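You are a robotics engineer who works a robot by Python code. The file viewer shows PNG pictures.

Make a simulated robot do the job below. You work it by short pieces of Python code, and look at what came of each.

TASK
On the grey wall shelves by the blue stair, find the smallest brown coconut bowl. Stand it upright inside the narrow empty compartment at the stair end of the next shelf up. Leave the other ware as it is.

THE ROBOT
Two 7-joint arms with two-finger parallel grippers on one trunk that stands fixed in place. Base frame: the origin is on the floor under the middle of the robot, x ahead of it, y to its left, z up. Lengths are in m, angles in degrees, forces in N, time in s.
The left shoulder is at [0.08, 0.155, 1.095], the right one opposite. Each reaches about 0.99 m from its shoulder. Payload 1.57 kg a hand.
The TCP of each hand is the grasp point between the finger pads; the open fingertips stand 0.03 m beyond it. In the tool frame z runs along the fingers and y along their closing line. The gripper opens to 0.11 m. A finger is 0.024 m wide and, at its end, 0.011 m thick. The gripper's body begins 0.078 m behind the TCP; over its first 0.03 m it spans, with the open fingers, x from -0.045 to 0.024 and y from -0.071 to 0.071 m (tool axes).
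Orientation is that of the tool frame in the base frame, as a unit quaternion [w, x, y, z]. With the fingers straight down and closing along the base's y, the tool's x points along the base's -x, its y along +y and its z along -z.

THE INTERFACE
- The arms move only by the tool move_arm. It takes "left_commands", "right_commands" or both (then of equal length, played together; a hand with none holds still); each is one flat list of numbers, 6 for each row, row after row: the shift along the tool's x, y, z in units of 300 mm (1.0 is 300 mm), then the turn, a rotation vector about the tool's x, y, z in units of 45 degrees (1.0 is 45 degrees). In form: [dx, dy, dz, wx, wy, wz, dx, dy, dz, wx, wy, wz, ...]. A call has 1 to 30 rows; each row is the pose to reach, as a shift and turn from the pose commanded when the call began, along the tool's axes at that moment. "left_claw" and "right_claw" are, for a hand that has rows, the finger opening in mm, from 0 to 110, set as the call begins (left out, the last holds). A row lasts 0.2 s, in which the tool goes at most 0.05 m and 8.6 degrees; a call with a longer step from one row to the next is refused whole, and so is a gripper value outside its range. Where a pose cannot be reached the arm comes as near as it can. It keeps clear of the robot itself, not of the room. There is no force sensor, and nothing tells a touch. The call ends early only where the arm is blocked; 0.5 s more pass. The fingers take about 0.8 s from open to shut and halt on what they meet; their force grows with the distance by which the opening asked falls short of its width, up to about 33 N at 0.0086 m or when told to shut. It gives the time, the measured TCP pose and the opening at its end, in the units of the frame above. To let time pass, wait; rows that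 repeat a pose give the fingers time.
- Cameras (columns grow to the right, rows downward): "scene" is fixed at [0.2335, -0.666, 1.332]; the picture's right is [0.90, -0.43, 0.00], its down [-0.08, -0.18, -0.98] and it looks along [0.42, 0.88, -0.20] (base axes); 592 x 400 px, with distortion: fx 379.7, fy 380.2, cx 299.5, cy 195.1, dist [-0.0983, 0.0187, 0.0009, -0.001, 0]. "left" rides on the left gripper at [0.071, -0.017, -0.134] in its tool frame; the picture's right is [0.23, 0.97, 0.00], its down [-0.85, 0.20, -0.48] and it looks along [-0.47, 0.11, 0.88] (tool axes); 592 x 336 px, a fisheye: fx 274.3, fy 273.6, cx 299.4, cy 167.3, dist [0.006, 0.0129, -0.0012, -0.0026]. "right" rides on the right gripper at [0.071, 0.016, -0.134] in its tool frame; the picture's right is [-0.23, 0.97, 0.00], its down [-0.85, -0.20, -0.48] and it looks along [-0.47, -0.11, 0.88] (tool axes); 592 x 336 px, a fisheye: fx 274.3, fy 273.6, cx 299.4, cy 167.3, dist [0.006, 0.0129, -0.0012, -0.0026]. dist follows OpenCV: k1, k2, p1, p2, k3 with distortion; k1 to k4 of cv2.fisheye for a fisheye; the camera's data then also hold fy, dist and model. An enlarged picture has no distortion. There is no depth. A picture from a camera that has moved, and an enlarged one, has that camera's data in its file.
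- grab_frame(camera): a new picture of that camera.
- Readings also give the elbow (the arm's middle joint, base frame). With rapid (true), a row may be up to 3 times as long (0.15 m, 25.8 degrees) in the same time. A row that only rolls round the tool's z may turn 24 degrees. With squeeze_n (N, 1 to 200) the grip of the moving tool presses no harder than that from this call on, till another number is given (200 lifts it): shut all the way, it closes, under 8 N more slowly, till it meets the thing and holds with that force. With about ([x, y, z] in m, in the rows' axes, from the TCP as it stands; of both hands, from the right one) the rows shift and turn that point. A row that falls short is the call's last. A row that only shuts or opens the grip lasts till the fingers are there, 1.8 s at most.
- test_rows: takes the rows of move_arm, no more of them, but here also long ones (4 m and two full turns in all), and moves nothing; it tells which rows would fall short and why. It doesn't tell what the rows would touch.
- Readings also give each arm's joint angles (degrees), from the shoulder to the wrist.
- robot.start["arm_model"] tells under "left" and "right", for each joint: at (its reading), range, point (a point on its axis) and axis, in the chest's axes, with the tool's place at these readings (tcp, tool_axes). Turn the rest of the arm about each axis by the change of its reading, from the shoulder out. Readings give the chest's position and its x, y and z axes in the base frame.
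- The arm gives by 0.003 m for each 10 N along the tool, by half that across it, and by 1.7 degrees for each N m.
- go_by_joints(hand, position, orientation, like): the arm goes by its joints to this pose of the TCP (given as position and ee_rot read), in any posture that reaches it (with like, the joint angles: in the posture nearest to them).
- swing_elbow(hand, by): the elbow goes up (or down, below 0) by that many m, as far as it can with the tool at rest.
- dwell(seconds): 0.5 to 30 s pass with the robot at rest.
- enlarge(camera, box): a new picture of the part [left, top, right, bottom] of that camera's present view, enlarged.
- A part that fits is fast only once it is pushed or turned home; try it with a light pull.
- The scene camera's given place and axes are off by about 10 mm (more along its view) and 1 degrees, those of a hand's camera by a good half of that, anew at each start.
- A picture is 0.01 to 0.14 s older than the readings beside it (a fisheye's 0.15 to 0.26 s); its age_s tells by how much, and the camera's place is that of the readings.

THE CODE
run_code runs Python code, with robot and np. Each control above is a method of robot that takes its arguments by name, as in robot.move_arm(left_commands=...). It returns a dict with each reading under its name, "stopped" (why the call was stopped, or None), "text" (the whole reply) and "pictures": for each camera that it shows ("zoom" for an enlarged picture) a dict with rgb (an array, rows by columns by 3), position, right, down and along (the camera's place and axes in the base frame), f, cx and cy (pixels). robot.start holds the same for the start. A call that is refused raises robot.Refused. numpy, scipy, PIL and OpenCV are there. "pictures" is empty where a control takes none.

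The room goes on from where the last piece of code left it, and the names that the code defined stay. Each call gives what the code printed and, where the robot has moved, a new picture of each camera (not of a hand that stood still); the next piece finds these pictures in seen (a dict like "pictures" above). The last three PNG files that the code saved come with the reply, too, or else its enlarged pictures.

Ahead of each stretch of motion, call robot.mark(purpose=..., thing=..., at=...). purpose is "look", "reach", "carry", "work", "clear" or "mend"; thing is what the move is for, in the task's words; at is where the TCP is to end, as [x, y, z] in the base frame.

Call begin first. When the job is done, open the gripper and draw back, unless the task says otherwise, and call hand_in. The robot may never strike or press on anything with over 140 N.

Request:
begin()

```text
The code runs in /workdir/runs/start0.
t: 0.0
left_position: [0.3351, 0.1194, 1.3749]
left_ee_rot: [-0.001, 0.0, 1.0, 0.0]
left_gripper_width: 0.11
left_joint angles: [8.9, -14.7, 23.9, 89.2, -3.1, 106.5, 13.3]
left_elbow: [0.0173, 0.1951, 1.4807]
right_position: [0.451, -0.2452, 1.3748]
right_ee_rot: [0.0, -0.001, 1.0, -0.001]
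right_gripper_width: 0.1099
right_joint angles: [-0.6, 1.2, -1.5, 71.5, -9.5, 106.8, -3.7]
right_elbow: [0.1286, -0.2161, 1.479]
chest position: [0.0816, -0.0001, 1.0947]
chest axes: [[1.0, 0.0002, -0.0019], [-0.0002, 1.0, 0.0002], [0.0019, -0.0002, 1.0]]
at 0 s; pictures: scene, right, left
```

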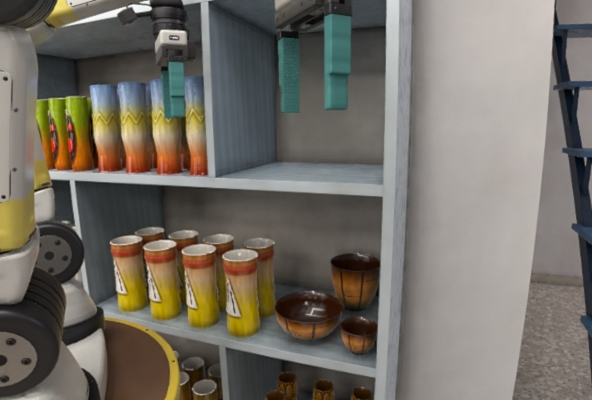

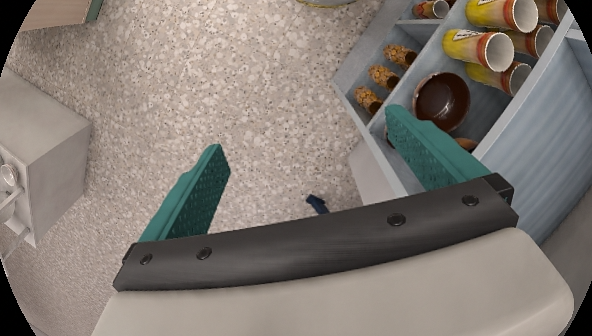

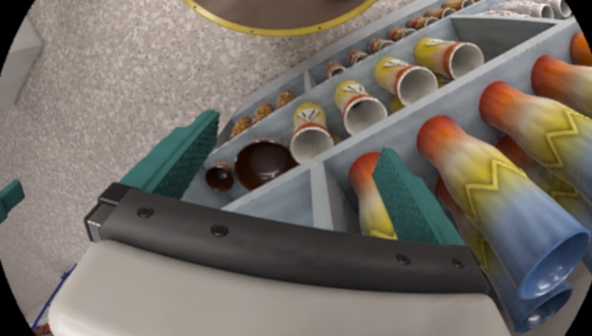

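```python
import numpy as np, json
from PIL import Image
st=robot.start
print(st.keys())
for k,v in st['pictures'].items():
    print(k,{a:(b if a!='rgb' else b.shape) for a,b in v.items()})
print(json.dumps(st['arm_model'],default=str))
print(st['text'])
def up(p,name,s=3):
    im=Image.fromarray(p['rgb']); im.resize((im.width*s,im.height*s),Image.LANCZOS).save(name)
up(st['pictures']['scene'],'s.png');up(st['pictures']['left'],'l.png');up(st['pictures']['right'],'r.png')
```

```text
dict_keys(['stopped', 'text', 't', 'left_position', 'left_ee_rot', 'left_gripper_width', 'left_joint angles', 'left_elbow', 'right_position', 'right_ee_rot', 'right_gripper_width', 'right_joint angles', 'right_elbow', 'chest position', 'chest axes', 'pictures', 'arm_model'])
scene {'position': array([ 0.2335, -0.666 ,  1.332 ]), 'right': array([ 0.9017, -0.4323,  0.    ]), 'down': array([-0.0845, -0.1764, -0.9807]), 'along': array([ 0.4239,  0.8843, -0.1956]), 'f': 379.7, 'cx': 299.5, 'cy': 195.1, 'fy': 380.2, 'dist': array([-0.0983,  0.0187,  0.0009, -0.001 ,  0.    ]), 'model': 'radial', 'age_s': 0.092, 'rgb': (400, 592, 3)}
right {'position': array([ 0.3806, -0.2291,  1.508 ]), 'right': array([ 0.2261,  0.9741, -0.002 ]), 'down': array([ 0.8558, -0.1976,  0.4781]), 'along': array([ 0.4653, -0.1098, -0.8783]), 'f': 274.3, 'cx': 299.4, 'cy': 167.3, 'fy': 273.6, 'dist': array([ 0.006 ,  0.0129, -0.0012, -0.0026]), 'model': 'fisheye', 'age_s': 0.227, 'rgb': (336, 592, 3)}
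left {'position': array([0.2632, 0.1025, 1.5077]), 'right': array([-0.2281,  0.9736,  0.001 ]), 'down': array([0.8555, 0.1999, 0.4777]), 'along': array([ 0.4649,  0.1098, -0.8785]), 'f': 274.3, 'cx': 299.4, 'cy': 167.3, 'fy': 273.6, 'dist': array([ 0.006 ,  0.0129, -0.0012, -0.0026]), 'model': 'fisheye', 'age_s': 0.195, 'rgb': (336, 592, 3)}
{"left": {"at": [8.94, -14.71, 23.88, 89.18, -3.13, 106.49, 13.3], "range": [[-129.0, 129.0], [-84.0, 118.0], [-147.0, 147.0], [2.0, 147.0], [-164.0, 164.0], [-115.0, 115.0], [-172.0, 172.0]], "point": [[-0.0018, 0.1313, -0.1478], [-0.0021, 0.1553, 0.0002], [-0.0319, 0.1688, 0.1133], [-0.0652, 0.1919, 0.3875], [0.0283, 0.172, 0.4563], [0.2489, 0.1199, 0.524], [0.2491, 0.1199, 0.454]], "axis": [[-0.0019, 0.1595, 0.9872], [-0.1551, 0.9752, -0.1579], [0.2527, -0.1154, -0.9606], [0.2448, 0.9682, -0.0519], [-0.9324, 0.2204, -0.2866], [0.2299, 0.9732, 0.0005], [-0.0028, 0.0002, 1.0]], "slides": [false, false, false, false, false, false, false], "tcp": [0.2495, 0.1198, 0.281], "tool_axes": [[-1.0, -0.0003, -0.0028], [-0.0003, 1.0, -0.0002], [0.0028, -0.0002, -1.0]]}, "right": {"at": [-0.64, 1.24, -1.5, 71.54, -9.55, 106.81, -3.69], "range": [[-129.0, 129.0], [-84.0, 118.0], [-147.0, 147.0], [2.0, 147.0], [-164.0, 164.0], [-115.0, 115.0], [-172.0, 172.0]], "point": [[-0.0018, -0.1309, -0.1478], [-0.0021, -0.1547, 0.0003], [0.0002, -0.1734, 0.1165], [0.0442, -0.2175, 0.3866], [0.1389, -0.2299, 0.4554], [0.3647, -0.2444, 0.5245], [0.3648, -0.2444, 0.4545]], "axis": [[0.0019, 0.1591, -0.9873], [-0.0115, 0.9872, 0.159], [0.0198, -0.1588, 0.9871], [0.0147, 0.9872, 0.1585], [0.9545, -0.0611, 0.2918], [0.0639, 0.998, -0.0002], [0.0028, -0.0003, -1.0]], "slides": [false, false, false, false, false, false, false], "tcp": [0.3653, -0.2445, 0.2815], "tool_axes":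 [[-1.0, -0.0004, -0.0028], [-0.0004, 1.0, -0.0003], [0.0028, -0.0003, -1.0]]}}
t: 0.0
left_position: [0.3351, 0.1194, 1.3749]
left_ee_rot: [-0.001, 0.0, 1.0, 0.0]
left_gripper_width: 0.11
left_joint angles: [8.9, -14.7, 23.9, 89.2, -3.1, 106.5, 13.3]
left_elbow: [0.0173, 0.1951, 1.4807]
right_position: [0.451, -0.2452, 1.3748]
right_ee_rot: [0.0, -0.001, 1.0, -0.001]
right_gripper_width: 0.1099
right_joint angles: [-0.6, 1.2, -1.5, 71.5, -9.5, 106.8, -3.7]
right_elbow: [0.1286, -0.2161, 1.479]
chest position: [0.0816, -0.0001, 1.0947]
chest axes: [[1.0, 0.0002, -0.0019], [-0.0002, 1.0, 0.0002], [0.0019, -0.0002, 1.0]]
at 0 s; pictures: s.png, l.png, r.png
```

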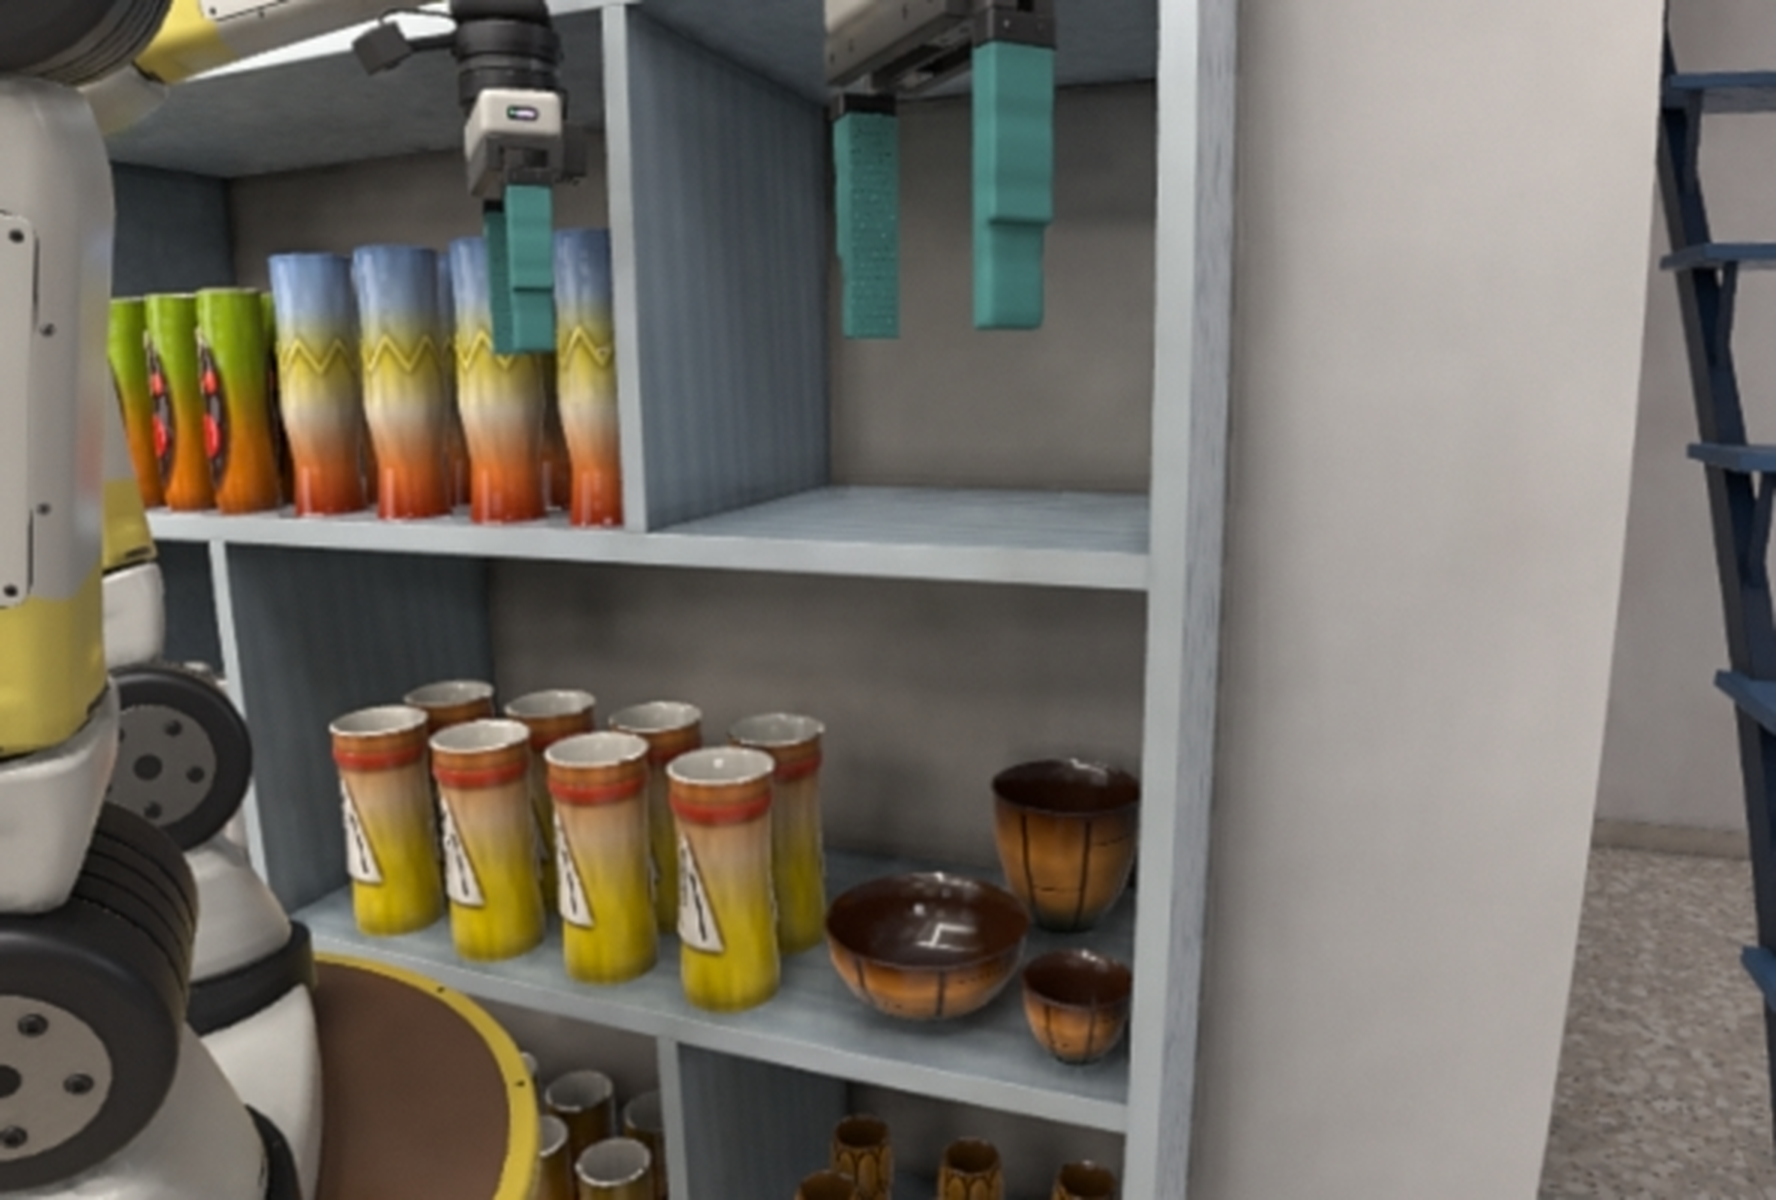

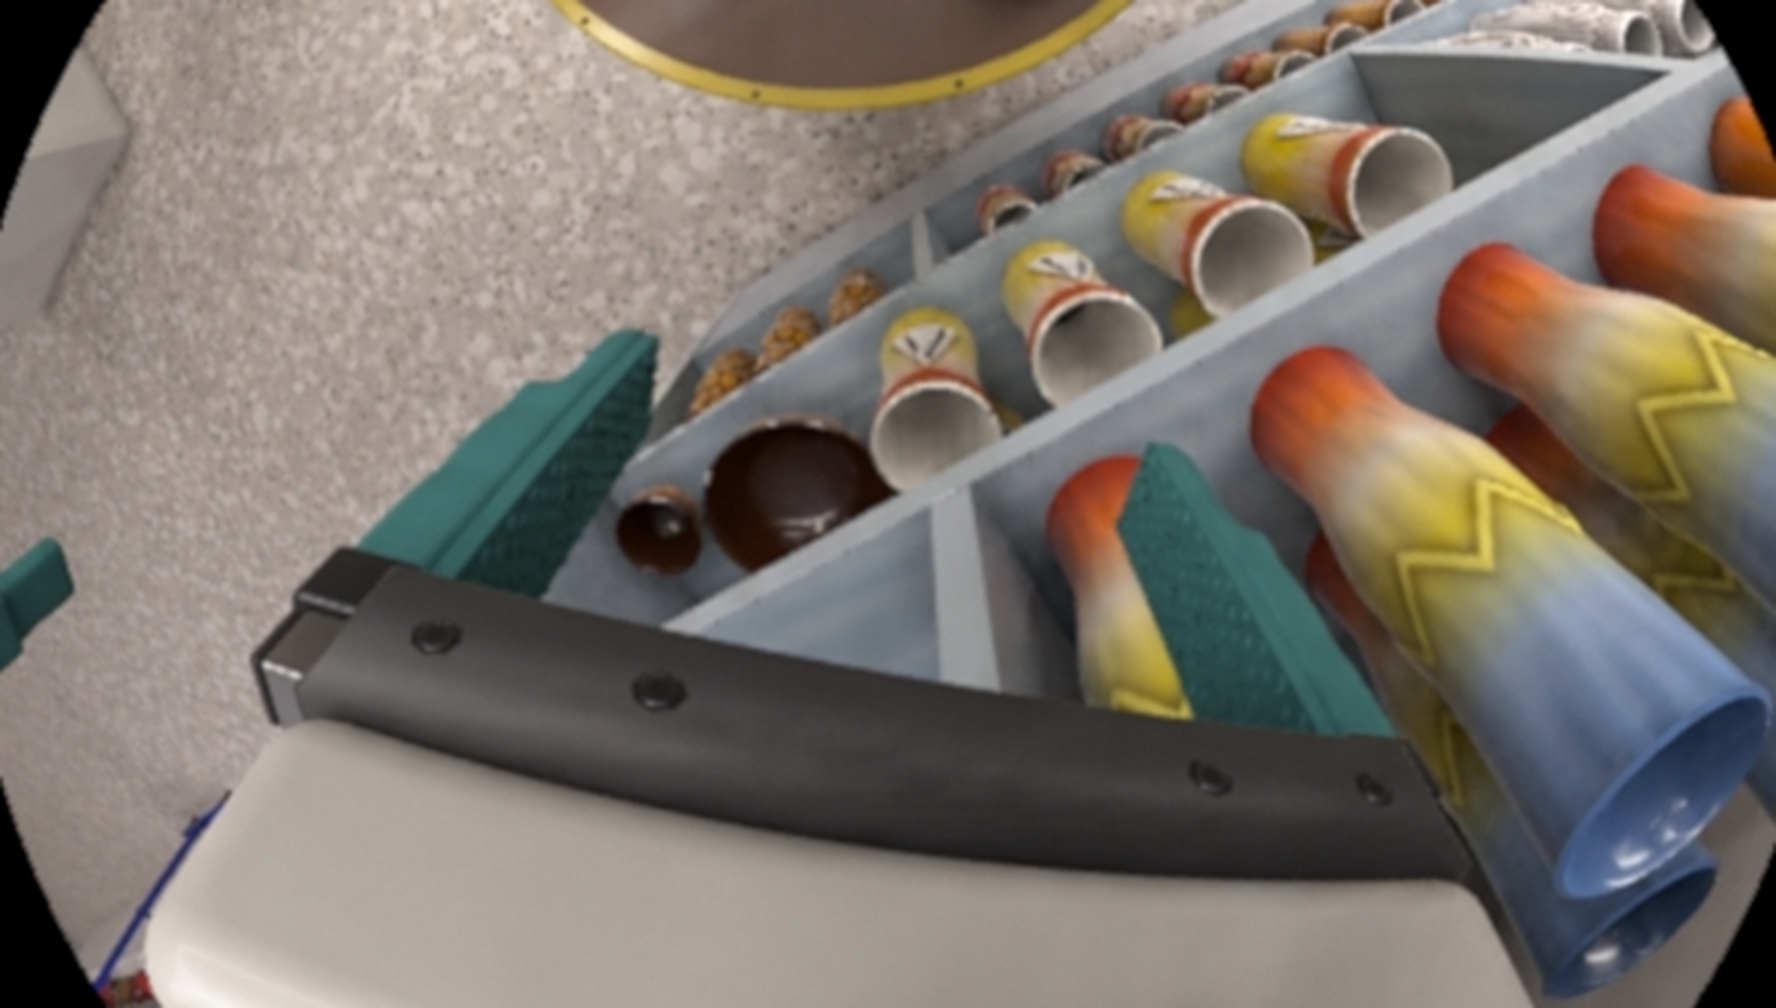

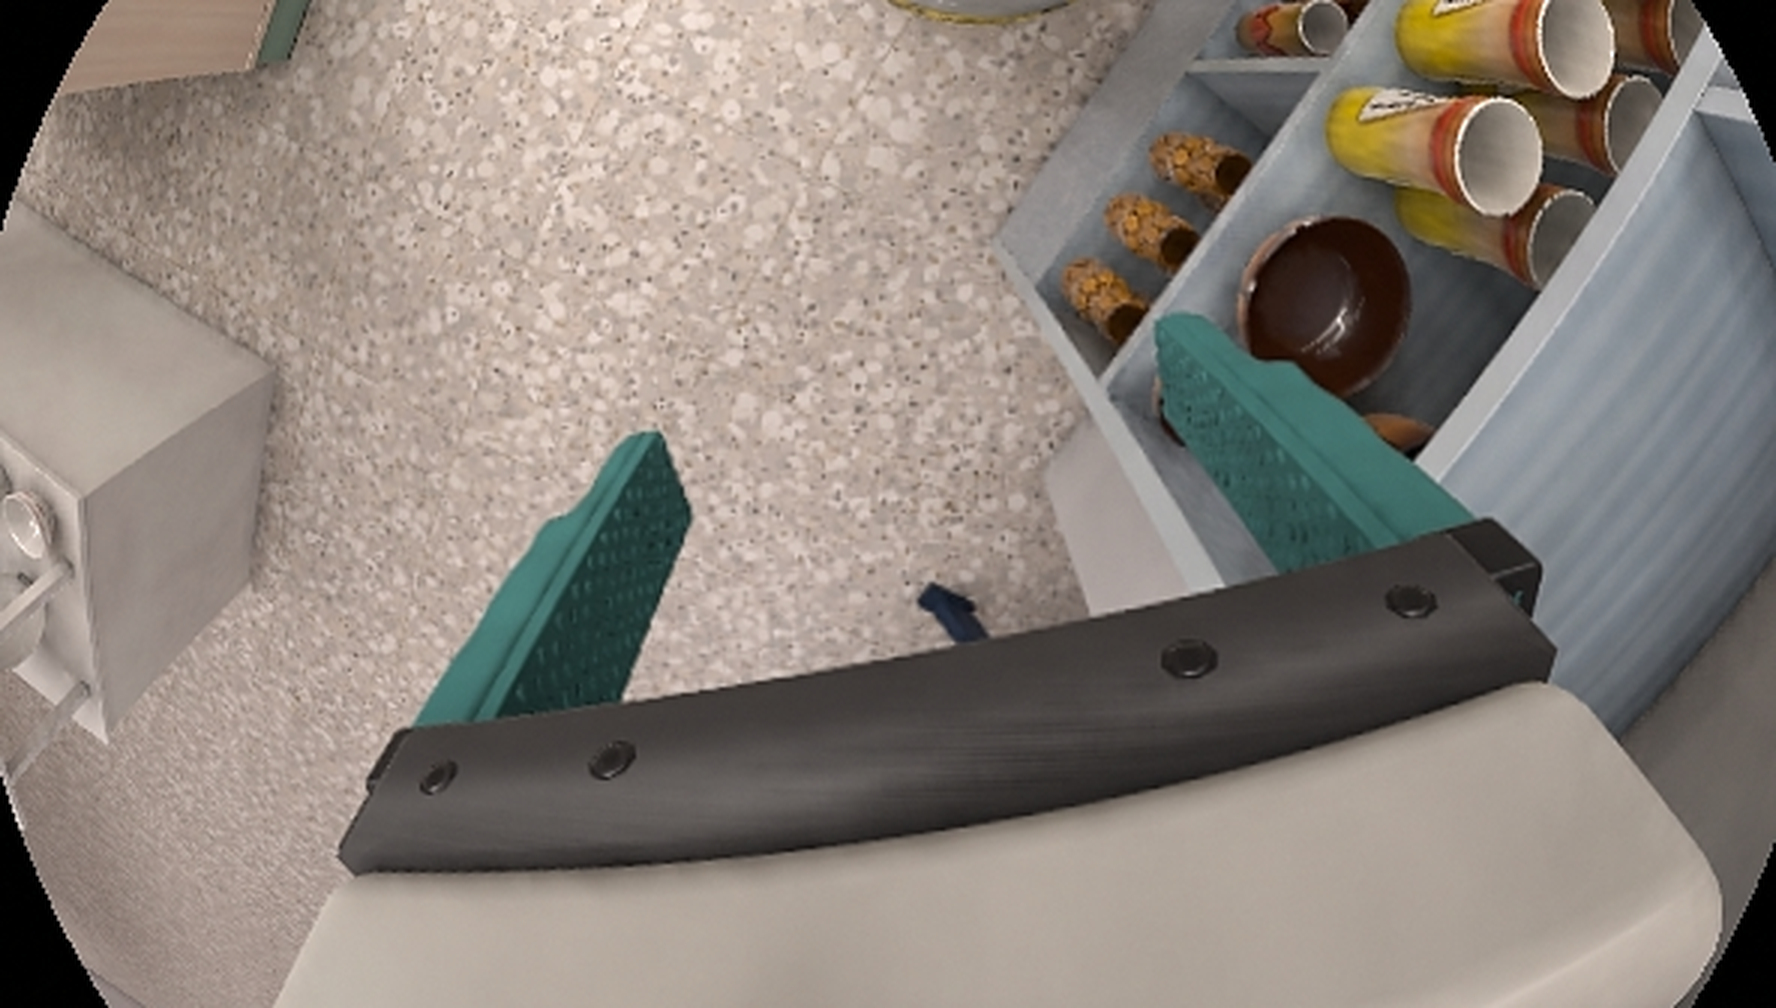

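```python
import cv2
from scipy.spatial.transform import Rotation as Rot
from scipy.optimize import least_squares
np.set_printoptions(precision=4,suppress=True)
def ray(p,u,v):
    K=np.array([[p['f'],0,p['cx']],[0,p.get('fy',p['f']),p['cy']],[0,0,1.]])
    pt=np.array([[[u,v]]],float)
    m=p.get('model')
    if m=='fisheye': x,y=cv2.fisheye.undistortPoints(pt,K,np.array(p['dist'],float))[0,0]
    elif m=='radial': x,y=cv2.undistortPointsIter(pt,K,np.array(p['dist'],float),None,None,(3,100,1e-9))[0,0]
    else: x,y=(u-p['cx'])/p['f'],(v-p['cy'])/p.get('fy',p['f'])
    d=x*np.array(p['right'])+y*np.array(p['down'])+np.array(p['along'])
    return np.array(p['position'],float),d/np.linalg.norm(d)
def proj(p,X):
    X=np.atleast_2d(X)-np.array(p['position'])
    c=np.stack([X@np.array(p['right']),X@np.array(p['down']),X@np.array(p['along'])],1)
    m=p.get('model');fx=p['f'];fy=p.get('fy',fx)
    if m=='fisheye':
        r=np.hypot(c[:,0],c[:,1]);th=np.arctan2(r,c[:,2]);k=p['dist']
        td=th*(1+k[0]*th**2+k[1]*th**4+k[2]*th**6+k[3]*th**8)
        x=td*c[:,0]/np.maximum(r,1e-9);y=td*c[:,1]/np.maximum(r,1e-9)
    else:
        x=c[:,0]/c[:,2];y=c[:,1]/c[:,2]
        if m=='radial':
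            k1,k2,p1,p2,k3=p['dist'];r2=x*x+y*y;g=1+k1*r2+k2*r2*r2+k3*r2**3
            x,y=x*g+2*p1*x*y+p2*(r2+2*x*x),y*g+p1*(r2+2*y*y)+2*p2*x*y
    return np.stack([fx*x+p['cx'],fy*y+p['cy']],1)
def tri(rays):
    A=np.zeros((3,3));b=np.zeros(3)
    for o,d in rays:
        M=np.eye(3)-np.outer(d,d);A+=M;b+=M@o
    X=np.linalg.solve(A,b)
    return X,[np.linalg.norm(np.cross(X-o,d)) for o,d in rays]
def onz(r,z):
    o,d=r;return o+d*(z-o[2])/d[2]
S0,L0,R0=[st['pictures'][k] for k in('scene','left','right')]
Z={}
def zoom(name,cam,box):
    r=robot.enlarge(camera=cam,box=box);p=r['pictures']['zoom'];Z[name]=p
    print(name,{a:(b if a!='rgb' else b.shape) for a,b in p.items()})
    Image.fromarray(p['rgb']).save(name+'.png');return p
zoom('zs1','scene',[265,240,415,390]);zoom('zl1','left',[185,110,345,230]);zoom('zr1','right',[350,20,530,170])
```

```text
zs1 {'position': array([ 0.2335, -0.666 ,  1.332 ]), 'right': array([ 0.9017, -0.4323,  0.    ]), 'down': array([-0.0845, -0.1764, -0.9807]), 'along': array([ 0.4239,  0.8843, -0.1956]), 'f': 968.0, 'cx': 188.3, 'cy': -114.6, 'age_s': 0.092, 'rgb': (399, 592, 3)}
zl1 {'position': array([0.2632, 0.1025, 1.5077]), 'right': array([-0.2281,  0.9736,  0.001 ]), 'down': array([0.8555, 0.1999, 0.4777]), 'along': array([ 0.4649,  0.1098, -0.8785]), 'f': 952.6, 'cx': 429.3, 'cy': 285.4, 'age_s': 0.195, 'rgb': (592, 592, 3)}
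zr1 {'position': array([ 0.3806, -0.2291,  1.508 ]), 'right': array([ 0.2261,  0.9741, -0.002 ]), 'down': array([ 0.8558, -0.1976,  0.4781]), 'along': array([ 0.4653, -0.1098, -0.8783]), 'f': 548.1, 'cx': -102.4, 'cy': 514.5, 'age_s': 0.227, 'rgb': (592, 592, 3)}
at 0 s; pictures: zs1.png, zl1.png, zr1.png
```

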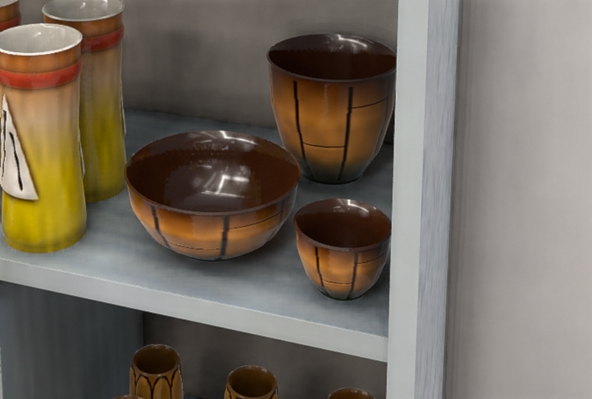

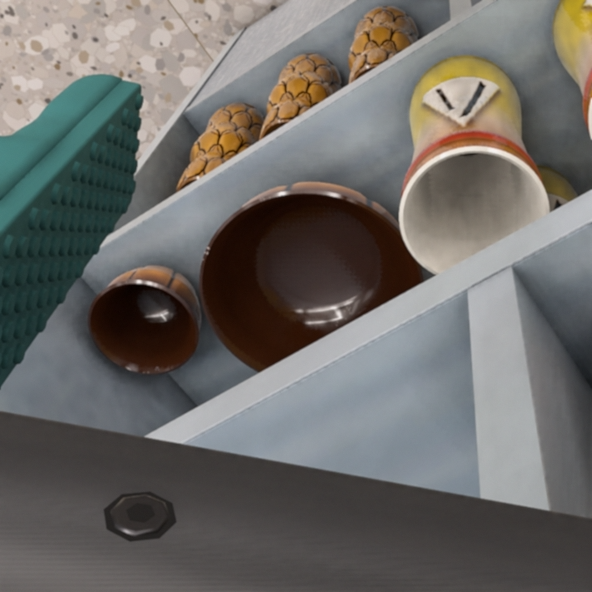

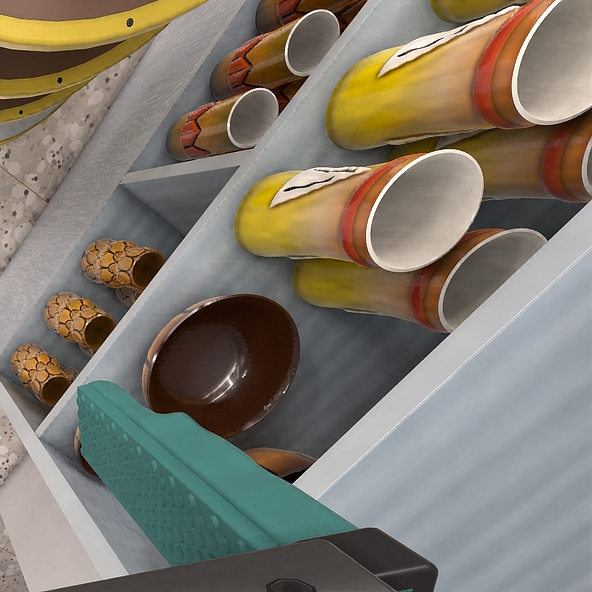

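```python
def r3(p,u,v): return ray(p,(u+.5)/3-.5,(v+.5)/3-.5)
print('small rim c',tri([ray(Z['zs1'],343,224),ray(Z['zl1'],144,328)]))
print('big rim c',tri([ray(Z['zs1'],212,172),ray(Z['zl1'],313,285),ray(Z['zr1'],224,365)]))
print('mug rim c',tri([ray(Z['zs1'],38,40),ray(Z['zl1'],474,213),ray(Z['zr1'],425,210)]))
print('mug rim c',tri([ray(Z['zl1'],474,213),ray(Z['zr1'],425,210)]))
print('mid shelf top/right corner',tri([ray(Z['zs1'],387,337),ray(Z['zl1'],83,273),ray(Z['zr1'],40,441)]))
print('mid shelf top/right corner',tri([ray(Z['zs1'],387,337),ray(Z['zr1'],40,441)]))
print('upper divider right corner',tri([r3(S0,645,531),ray(Z['zl1'],467,291),r3(R0,1697,113)]))
print('upper divider left corner',tri([r3(S0,624,529),ray(Z['zl1'],512,267),r3(R0,1705,90)]))
print('mid divider top',tri([r3(S0,226,541),r3(L0,1670,72)]))
print('mid divider bottom',tri([r3(S0,275,915),r3(L0,1352,53)]))
print('low divider top',tri([r3(S0,678,1041),r3(R0,1320,72)]))
zoom('zs2','scene',[190,0,420,210]);zoom('zs3','scene',[320,295,395,370]);zoom('zl2','left',[195,150,250,205])
```

```text
small rim c (array([ 0.6887, -0.026 ,  0.8735]), [np.float64(0.0023291824777396507), np.float64(0.002329182477739984)])
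big rim c (array([0.615 , 0.0951, 0.8814]), [np.float64(0.007861306745581598), np.float64(0.0011680230866318415), np.float64(0.006873781483555966)])
mug rim c (array([0.4754, 0.1781, 1.01  ]), [np.float64(0.005145327860680997), np.float64(0.000868005154828383), np.float64(0.004600721135608037)])
mug rim c (array([0.4721, 0.1778, 1.0121]), [np.float64(0.0018831445741173372), np.float64(0.0018831445741172917)])
mid shelf top/right corner (array([ 0.6876, -0.0971,  0.8073]), [np.float64(0.0031613350846013545), np.float64(0.00428014198334675), np.float64(0.0061440061839354914)])
mid shelf top/right corner (array([ 0.6805, -0.1052,  0.8185]), [np.float64(0.0006684811291723), np.float64(0.0006684811291721684)])
upper divider right corner (array([0.419, 0.153, 1.21 ]), [np.float64(0.0011314175234027513), np.float64(0.0008294098260410391), np.float64(0.0017678904924579848)])
upper divider left corner (array([0.4068, 0.1652, 1.209 ]), [np.float64(0.0015606712935687659), np.float64(0.0014196908259848718), np.float64(0.002527611386240827)])
mid divider top (array([0.1092, 0.4643, 1.1819]), [np.float64(0.003679666475040685), np.float64(0.0036796664750404196)])
mid divider bottom (array([0.109 , 0.4695, 0.8184]), [np.float64(0.004943209392812153), np.float64(0.004943209392812213)])
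low divider top (array([0.4197, 0.1419, 0.7992]), [np.float64(0.0037584424352304865), np.float64(0.003758442435230505)])
zs2 {'position': array([ 0.2335, -0.666 ,  1.332 ]), 'right': array([ 0.9017, -0.4323,  0.    ]), 'down': array([-0.0845, -0.1764, -0.9807]), 'along': array([ 0.4239,  0.8843, -0.1956]), 'f': 696.6, 'cx': 284.8, 'cy': 371.4, 'age_s': 0.092, 'rgb': (399, 592, 3)}
zs3 {'position': array([ 0.2335, -0.666 ,  1.332 ]), 'right': array([ 0.9017, -0.4323,  0.    ]), 'down': array([-0.0845, -0.1764, -0.9807]), 'along': array([ 0.4239,  0.8843, -0.1956]), 'f': 1918.3, 'cx': -4.4, 'cy': -507.2, 'age_s': 0.092, 'rgb': (399, 592, 3)}
zl2 {'position': array([0.2632, 0.1025, 1.5077]), 'right': array([-0.2281,  0.9736,  0.001 ]), 'down': array([0.8555, 0.1999, 0.4777]), 'along': array([ 0.4649,  0.1098, -0.8785]), 'f': 2208.4, 'cx': 941.4, 'cy': 208.8, 'age_s': 0.195, 'rgb': (592, 592, 3)}
at 0 s; pictures: zs2.png, zs3.png, zl2.png
```

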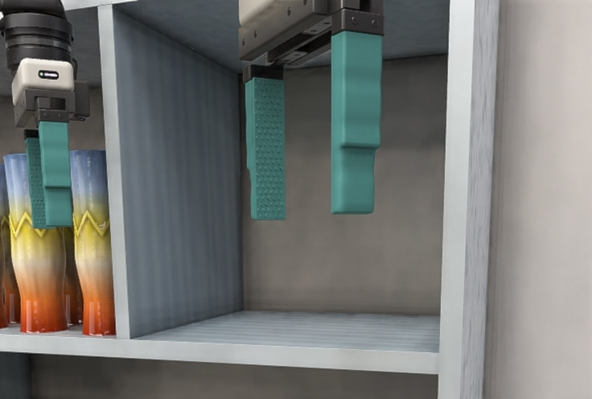

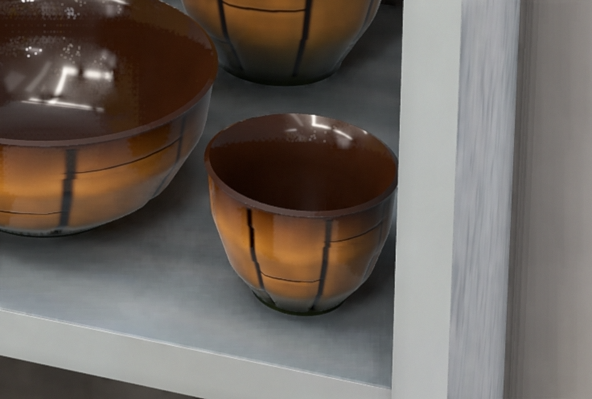

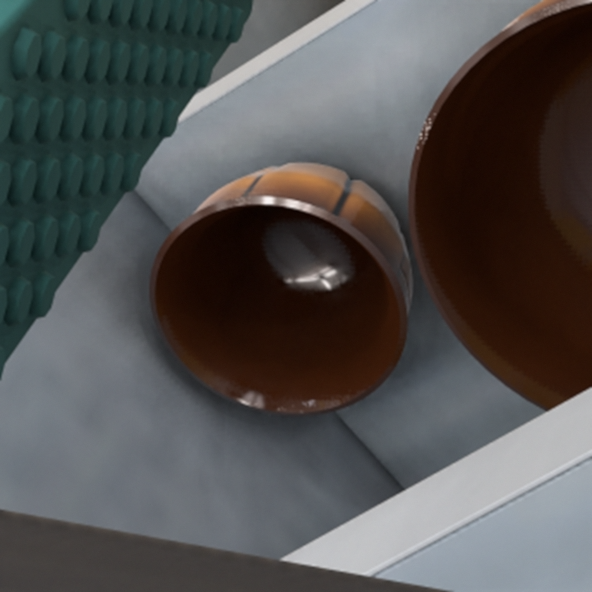

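```python
a=np.array([1,-1,0])/2**.5;n=np.array([1,1,0])/2**.5;ez=np.array([0,0,1.])
def sd(X): X=np.array(X);return np.array([X@a,X@n,X[2]])
def xyz(s,d,z): return s*a+d*n+z*ez
def onpl(r,N,c):
    o,d=r;return o+d*(c-o@N)/(d@N)
for nm,uv in dict(divtop=(112,6),divbot=(130,338),shelfR=(439,352),shelfRb=(438,374)).items():
    print(nm,sd(onpl(ray(Z['zs2'],*uv),n,0.405)))
print('back corner',sd(onpl(ray(Z['zs2'],243,310),a,0.188)),sd(onpl(ray(Z['zs2'],240,71),a,0.188)))
print('med bowl base',sd(onz(ray(Z['zs1'],330,170),0.816)))
def big(p,name,s=2):
    im=Image.fromarray(p['rgb']); im.resize((im.width*s,im.height*s),Image.BICUBIC).save(name)
big(Z['zs3'],'a.png');big(Z['zl2'],'b.png');
zoom('zs4','scene',[145,50,365,125]);big(Z['zs4'],'c.png',3)
```

```text
divtop [0.1869 0.405  1.5732]
divbot [0.1912 0.405  1.2092]
shelfR [0.5521 0.405  1.2128]
shelfRb [0.552 0.405 1.19 ]
back corner [0.188  0.7585 1.2059] [0.188  0.7577 1.5779]
med bowl base [0.4565 0.6745 0.816 ]
zs4 {'position': array([ 0.2335, -0.666 ,  1.332 ]), 'right': array([ 0.9017, -0.4323,  0.    ]), 'down': array([-0.0845, -0.1764, -0.9807]), 'along': array([ 0.4239,  0.8843, -0.1956]), 'f': 994.6, 'cx': 417.0, 'cy': 487.4, 'age_s': 0.092, 'rgb': (399, 592, 3)}
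at 0 s; pictures: b.png, zs4.png, c.png
```

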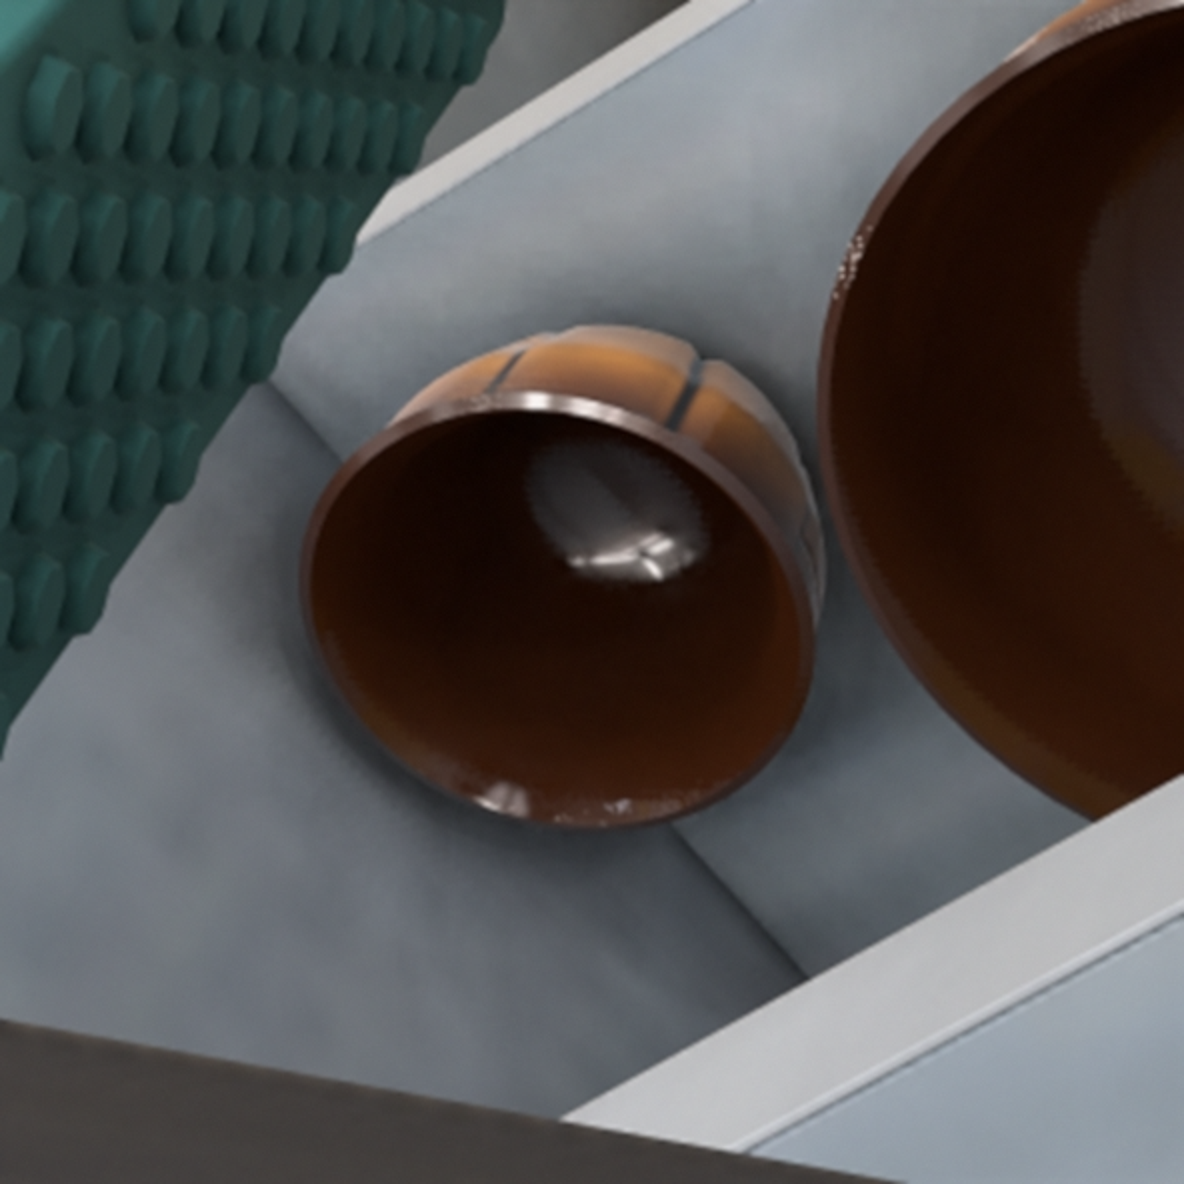

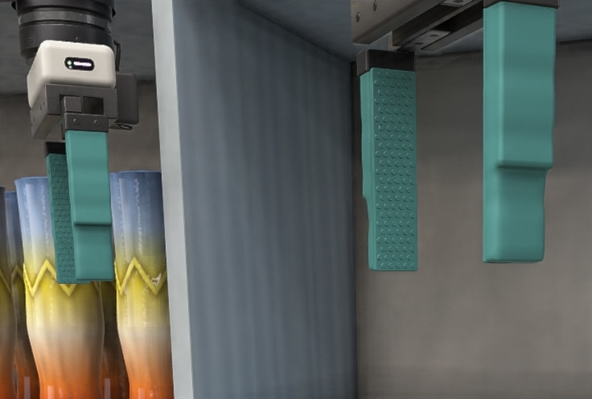

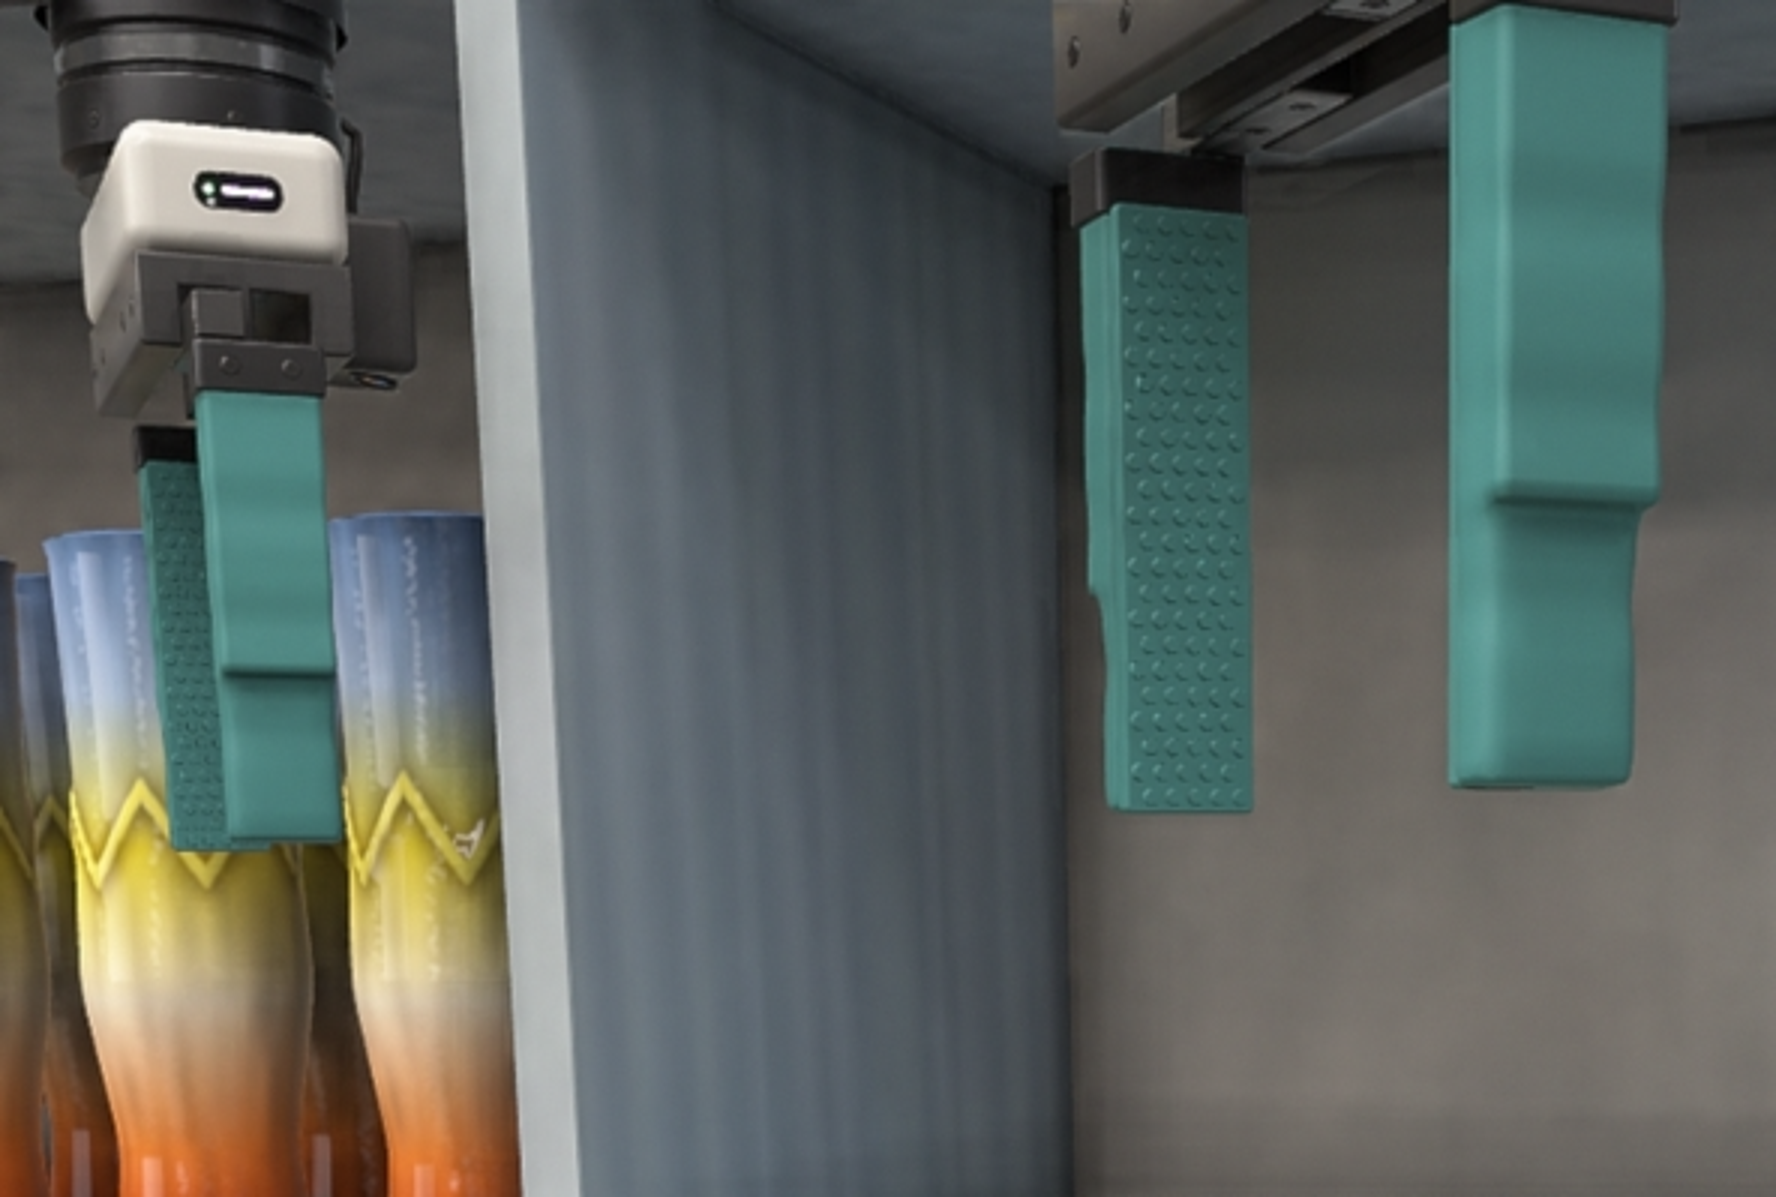

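```python
def Rq(q): return Rot.from_quat([q[1],q[2],q[3],q[0]]).as_matrix()
def qR(R): q=Rot.from_matrix(R).as_quat();return [q[3],q[0],q[1],q[2]]
def toolpt(rd,h,p): return np.array(rd[h+'_position'])+Rq(rd[h+'_ee_rot'])@np.array(p)
def adj(p,c):
    # c: 6 corrections in camera axes
    M=np.stack([p['right'],p['down'],p['along']],1);M2=M@Rot.from_rotvec(c[3:]).as_matrix()
    q=dict(p);q['position']=np.array(p['position'])+M@c[:3];q['right'],q['down'],q['along']=M2.T;return q
def k(u,v,s): return ((u+.5)/s-.5,(v+.5)/s-.5)
# observation lists: (cam, picture, pixel, kind, data, sigma_rad)
OB=[]
def fix(cam,p,uv,X,sg=.001): OB.append((cam,p,uv,'fix',X,sg))
fix('s',Z['zs4'],k(1122,811,3),toolpt(st,'right',[.012,.055,.03]),.0015)
fix('s',Z['zs4'],k(1252,811,3),toolpt(st,'right',[-.012,.055,.03]),.0015)
fix('s',Z['zs4'],k(1450,786,3),toolpt(st,'right',[.012,-.055,.03]),.0015)
fix('s',Z['zs4'],k(230,839,3),toolpt(st,'left',[.012,-.064,.03]),.0015)
fix('s',Z['zs4'],k(338,841,3),toolpt(st,'left',[-.012,-.062,.03]),.0015)
fix('r',R0,k(658,433,3),toolpt(st,'right',[.012,-.055,.03]),.005)
fix('r',R0,k(692,517,3),toolpt(st,'right',[-.012,-.055,.03]),.005)
fix('r',R0,k(1157,322,3),toolpt(st,'right',[.012,.055,.03]),.005)
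fix('l',L0,k(657,338,3),toolpt(st,'left',[.012,-.055,.03]),.005)
fix('l',L0,k(1148,446,3),toolpt(st,'left',[.012,.055,.03]),.005)
fix('l',L0,k(1118,524,3),toolpt(st,'left',[-.012,.055,.03]),.005)
P0=dict(yaw=0,d=.405,sR=.553,sD=.188,z1=.816,z2=1.21,th=.022,bs=.505,bd=.469,bz=.873,br=.04,Bs=.368,Bd=.502,Bz=.881,Br=.08,ms=.21,md=.46,mz=1.01,sM=-.25,br0=.018)
def pt(cam,p,uv,f,sg=.002): OB.append((cam,p,uv,'pt',f,sg))
def ln(cam,p,uv,f,dirn,sg=.0015): OB.append((cam,p,uv,'ln',(f,dirn),sg))
def ci(cam,p,uv,f,sg=.001): OB.append((cam,p,uv,'ci',f,sg))
f=lambda P:(P['sD'],P['d'],P['z2'])
pt('s',Z['zs2'],(130,338),f);pt('l',Z['zl1'],(467,291),f);pt('r',R0,k(1697,113,3),f,.004)
f=lambda P:(P['sR'],P['d'],P['z1'])
pt('s',Z['zs1'],(387,337),f);pt('r',Z['zr1'],(40,441),f,.003)
ln('l',Z['zl2'],k(272,385,2),f,1);ln('l',Z['zl2'],k(808,975,2),f,1)
ln('l',Z['zl2'],k(360,243,2),f,0);ln('l',Z['zl2'],k(752,0,2),f,0)
ln('s',Z['zs1'],(0,258),f,0);ln('r',Z['zr1'],(258,149),f,0,.003)
f=lambda P:(P['sR'],P['d'],P['z2'])
pt('s',Z['zs2'],(439,352),f);ln('l',Z['zl2'],k(740,1151,2),f,0);ln('l',Z['zl2'],k(1184,908,2),f,0)
ln('r',Z['zr1'],(319,500),f,0,.003);ln('r',Z['zr1'],(591,232),f,0,.003);ln('s',S0,k(150,512,3),f,0)
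f=lambda P:(P['sR'],P['d'],P['z2']-P['th'])
pt('s',Z['zs2'],(438,374),f);ln('l',Z['zl2'],k(562,1118,2),f,0);ln('l',Z['zl2'],k(1184,773,2),f,0)
f=lambda P:(P['sM'],P['d'],P['z2']-P['th'])
pt('s',S0,k(226,541,3),f,.003);pt('l',L0,k(1670,72,3),f,.004)
f=lambda P:(P['sM'],P['d'],P['z1'])
pt('l',L0,k(1352,53,3),f,.004)
f=lambda P:(P['ms'],P['md'],P['mz'])
pt('s',Z['zs1'],(38,40),f);pt('l',Z['zl1'],(474,213),f,.003);pt('r',Z['zr1'],(425,210),f,.004)
f=lambda P:(P['bs'],P['bd'],P['bz'],P['br'])
for uv in [(300,580),(340,467),(420,410),(530,391),(660,421),(760,503),(817,635),(780,752),(680,819),(590,828),(470,802),(345,700)]: ci('l',Z['zl2'],k(*uv,2),f)
for uv in [(205,157),(225,127),(300,113),(360,125),(397,170),(375,203),(312,217),(245,202),(215,180)]: ci('s',Z['zs3'],uv,f)
f=lambda P:(P['Bs'],P['Bd'],P['Bz'],P['Br'])
for uv in [(818,380),(870,218),(1010,60),(1140,3),(850,570),(960,725),(1090,820)]: ci('l',Z['zl2'],k(*uv,2),f)
for uv in [(124,170),(150,143),(212,130),(275,143),(301,172),(275,201),(215,214),(150,202)]: ci('s',Z['zs1'],uv,f,.0015)
f=lambda P:(P['bs'],P['bd'],P['z1'],P['br0'])
for uv in [(270,308),(300,315),(330,310)]: ci('s',Z['zs3'],uv,f,.0015)
def W(P,v):
    c,s_=np.cos(P['yaw']),np.sin(P['yaw']);A=c*a+s_*n;N=-s_*a+c*n
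    return v[0]*A+v[1]*N+v[2]*ez,(A,N,ez)
def solve(P0,OB,verbose=True):
    keys=list(P0);rays=[]
    for cam,p,uv,kind,dat,sg in OB:
        o,d=ray(p,*uv);M=np.stack([p['right'],p['down'],p['along']],1);rays.append((o,M,np.linalg.solve(M,d)))
    ix={'s':0,'l':6,'r':12};th=np.linspace(0,2*np.pi,1441);C=np.stack([np.cos(th),np.sin(th),0*th],1)
    pri=np.array([.007,.007,.012,.012,.012,.012]+[.004,.004,.006,.007,.007,.007]*2)
    def res(x,per=False):
        P=dict(zip(keys,x[18:]));out=[x[:18]/pri]
        Rs={c:Rot.from_rotvec(x[i+3:i+6]).as_matrix() for c,i in ix.items()}
        for (cam,p,uv,kind,dat,sg),(o,M,dc) in zip(OB,rays):
            i=ix[cam];o=o+M@x[i:i+3];d=M@Rs[cam]@dc
            if kind in('fix','pt'):
                X=dat if kind=='fix' else W(P,dat(P))[0]
                v=X-o;out.append(np.cross(v/np.linalg.norm(v),d)/sg)
            elif kind=='ln':
                X,ax=W(P,dat[0](P));N=np.cross(X-o,ax[dat[1]]);out.append([N@d/np.linalg.norm(N)/sg])
            else:
                v=dat(P);X=W(P,v)[0];H=o+d*(X[2]-o[2])/d[2];e=H-X;r=np.linalg.norm(e);e/=r
                Q=X+e*v[3];N=np.cross(Q-o,np.cross(ez,e));out.append([N@d/np.linalg.norm(N)/sg])
        return out if per else np.concatenate(out)
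    r=least_squares(res,np.r_[np.zeros(18),[P0[q] for q in keys]],loss='soft_l1',x_scale=.01)
    sg=np.sqrt(np.diag(np.linalg.pinv(r.jac.T@r.jac)))
    P=dict(zip(keys,r.x[18:]))
    if verbose:
        print(r.x[:18].reshape(3,6));print({q:(round(float(P[q]),4),round(float(s_),4)) for q,s_ in zip(keys,sg[18:])})
        print([round(float(np.linalg.norm(v)),1) for v in res(r.x,True)])
    return P,{c:r.x[i:i+6] for c,i in ix.items()}
P,CC=solve(P0,OB)
print('bowl',W(P,(P['bs'],P['bd'],P['bz']))[0])
```

```text
[[ 0.0016  0.     -0.0013  0.0051 -0.0039  0.0101]
 [ 0.0015  0.0018 -0.0011  0.0018 -0.0092 -0.0002]
 [-0.0035  0.0031  0.0005  0.0032  0.0067  0.0079]]
{'yaw': (0.0028, 0.0055), 'd': (0.4022, 0.0016), 'sR': (0.5528, 0.003), 'sD': (0.1907, 0.0021), 'z1': (0.8241, 0.0045), 'z2': (1.215, 0.0017), 'th': (0.0237, 0.0011), 'bs': (0.5042, 0.0031), 'bd': (0.46, 0.0022), 'bz': (0.8831, 0.0042), 'br': (0.0423, 0.0004), 'Bs': (0.3727, 0.0028), 'Bd': (0.5005, 0.0024), 'Bz': (0.8933, 0.004), 'Br': (0.0831, 0.0009), 'ms': (0.213, 0.0027), 'md': (0.4582, 0.0026), 'mz': (1.0181, 0.0034), 'sM': (-0.2438, 0.0058), 'br0': (0.0229, 0.0025)}
[2.6, 1.1, 0.5, 1.4, 0.3, 0.7, 0.4, 1.4, 1.5, 1.1, 1.0, 2.0, 0.8, 0.9, 0.8, 0.5, 1.9, 0.2, 0.1, 0.1, 0.6, 0.4, 1.8, 0.2, 0.1, 0.4, 0.0, 4.5, 0.6, 0.7, 0.0, 0.2, 0.4, 1.2, 1.8, 1.1, 0.6, 0.6, 0.4, 0.3, 0.1, 0.0, 0.4, 0.5, 0.1, 0.4, 0.5, 0.3, 0.1, 0.4, 0.7, 0.1, 0.1, 1.0, 1.1, 0.0, 0.6, 0.1, 0.6, 0.2, 0.8, 0.5, 0.3, 0.5, 0.1, 0.1, 0.5, 0.4, 0.1, 0.3, 0.3, 0.5, 0.1, 0.2, 0.2, 0.1, 0.2]
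bowl [ 0.6818 -0.0294  0.8831]
at 0 s; pictures: none, as the robot has not moved
```

```python
zs=adj(Z['zs3'],CC['s']);Bc=W(P,(P['bs'],P['bd'],P['bz']))[0]
im=cv2.resize(zs['rgb'],None,fx=2,fy=2,interpolation=cv2.INTER_CUBIC)
prof=[(0,.0423),(.01,.0415),(.02,.040),(.03,.0375),(.04,.0335),(.05,.0275),(.06,.019)]
th=np.linspace(0,2*np.pi,200)
for dz,r in prof:
    X=Bc+np.stack([r*np.cos(th),r*np.sin(th),-dz+0*th],1)
    for u,v in proj(zs,X): cv2.circle(im,(int(u*2+.5),int(v*2+.5)),1,(0,255,0),-1)
Image.fromarray(im[150:700,330:900]).resize((1140,1100)).save('a.png')
AM=st['arm_model']['right'];CH=np.array(st['chest position']);CA=np.array(st['chest axes']).T
def fk(q):
    T=np.eye(4);pts=[]
    for i in range(7):
        p=np.array(AM['point'][i]);ax=np.array(AM['axis'][i]);ax=ax/np.linalg.norm(ax)
        pts.append(T[:3,:3]@p+T[:3,3])
        R=Rot.from_rotvec(ax*np.radians(q[i]-AM['at'][i])).as_matrix();A=np.eye(4);A[:3,:3]=R;A[:3,3]=p-R@p;T=T@A
    tcp=T[:3,:3]@np.array(AM['tcp'])+T[:3,3];R=T[:3,:3]@np.array(AM['tool_axes']).T
    return CH+CA@tcp,CA@R,np.array([CH+CA@p for p in pts])
print(fk(st['right_joint angles']))
def orient(az,lean,sgn):
    # az: heading (deg from base x) of fingers' forward lean; tool y in the lean plane
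    h=np.array([np.cos(np.radians(az)),np.sin(np.radians(az)),0]);l=np.radians(lean)
    z=h*np.sin(l)-ez*np.cos(l);y=sgn*(h*np.cos(l)+ez*np.sin(l));return np.stack([np.cross(y,z),y,z],1)
def rows_from(p0,R0_,poses):
    out=[]
    for p,R in poses:
        out+=list(R0_.T@(np.array(p)-p0)/.3)+list(np.degrees(Rot.from_matrix(R0_.T@R).as_rotvec())/45)
    return [float(v) for v in out]
p0=np.array(st['right_position']);Rr0=Rq(st['right_ee_rot'])
for sgn in(1,-1):
    az=15;R=orient(az,17,sgn);h=np.array([np.cos(np.radians(az)),np.sin(np.radians(az)),0])
    g=Bc-h*.04
    print(sgn,R[:,0],np.degrees(Rot.from_matrix(Rr0.T@R).as_rotvec()))
    ps=[(g-R[:,2]*.09,R),(g,R),(g+ez*.04,R),(g+ez*.06-n*.15,R),(g+ez*.43-n*.15-a*.1,R),(g+ez*.43+n*.05-a*.1,R),(g+ez*.39+n*.05-a*.1,R)]
    r=robot.test_rows(right_commands=rows_from(p0,Rr0,ps));print(r['text'])
```

```text
(array([ 0.4474, -0.2447,  1.3759]), array([[-1.    , -0.0001,  0.0024],
       [-0.0001,  1.    ,  0.0007],
       [-0.0024,  0.0007, -1.    ]]), array([[ 0.0795, -0.131 ,  0.9469],
       [ 0.0795, -0.1548,  1.095 ],
       [ 0.082 , -0.1735,  1.2112],
       [ 0.1263, -0.2177,  1.4812],
       [ 0.221 , -0.2302,  1.5499],
       [ 0.4469, -0.2449,  1.6189],
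       [ 0.4469, -0.2448,  1.5489]]))
1 [-0.2588  0.9659  0.    ] [-14.5836 -11.0645  74.5436]
every row is in reach
-1 [ 0.2588 -0.9659  0.    ] [  11.8729  -15.6491 -103.9984]
every row is in reach
at 0 s; pictures: scene, a.png
```

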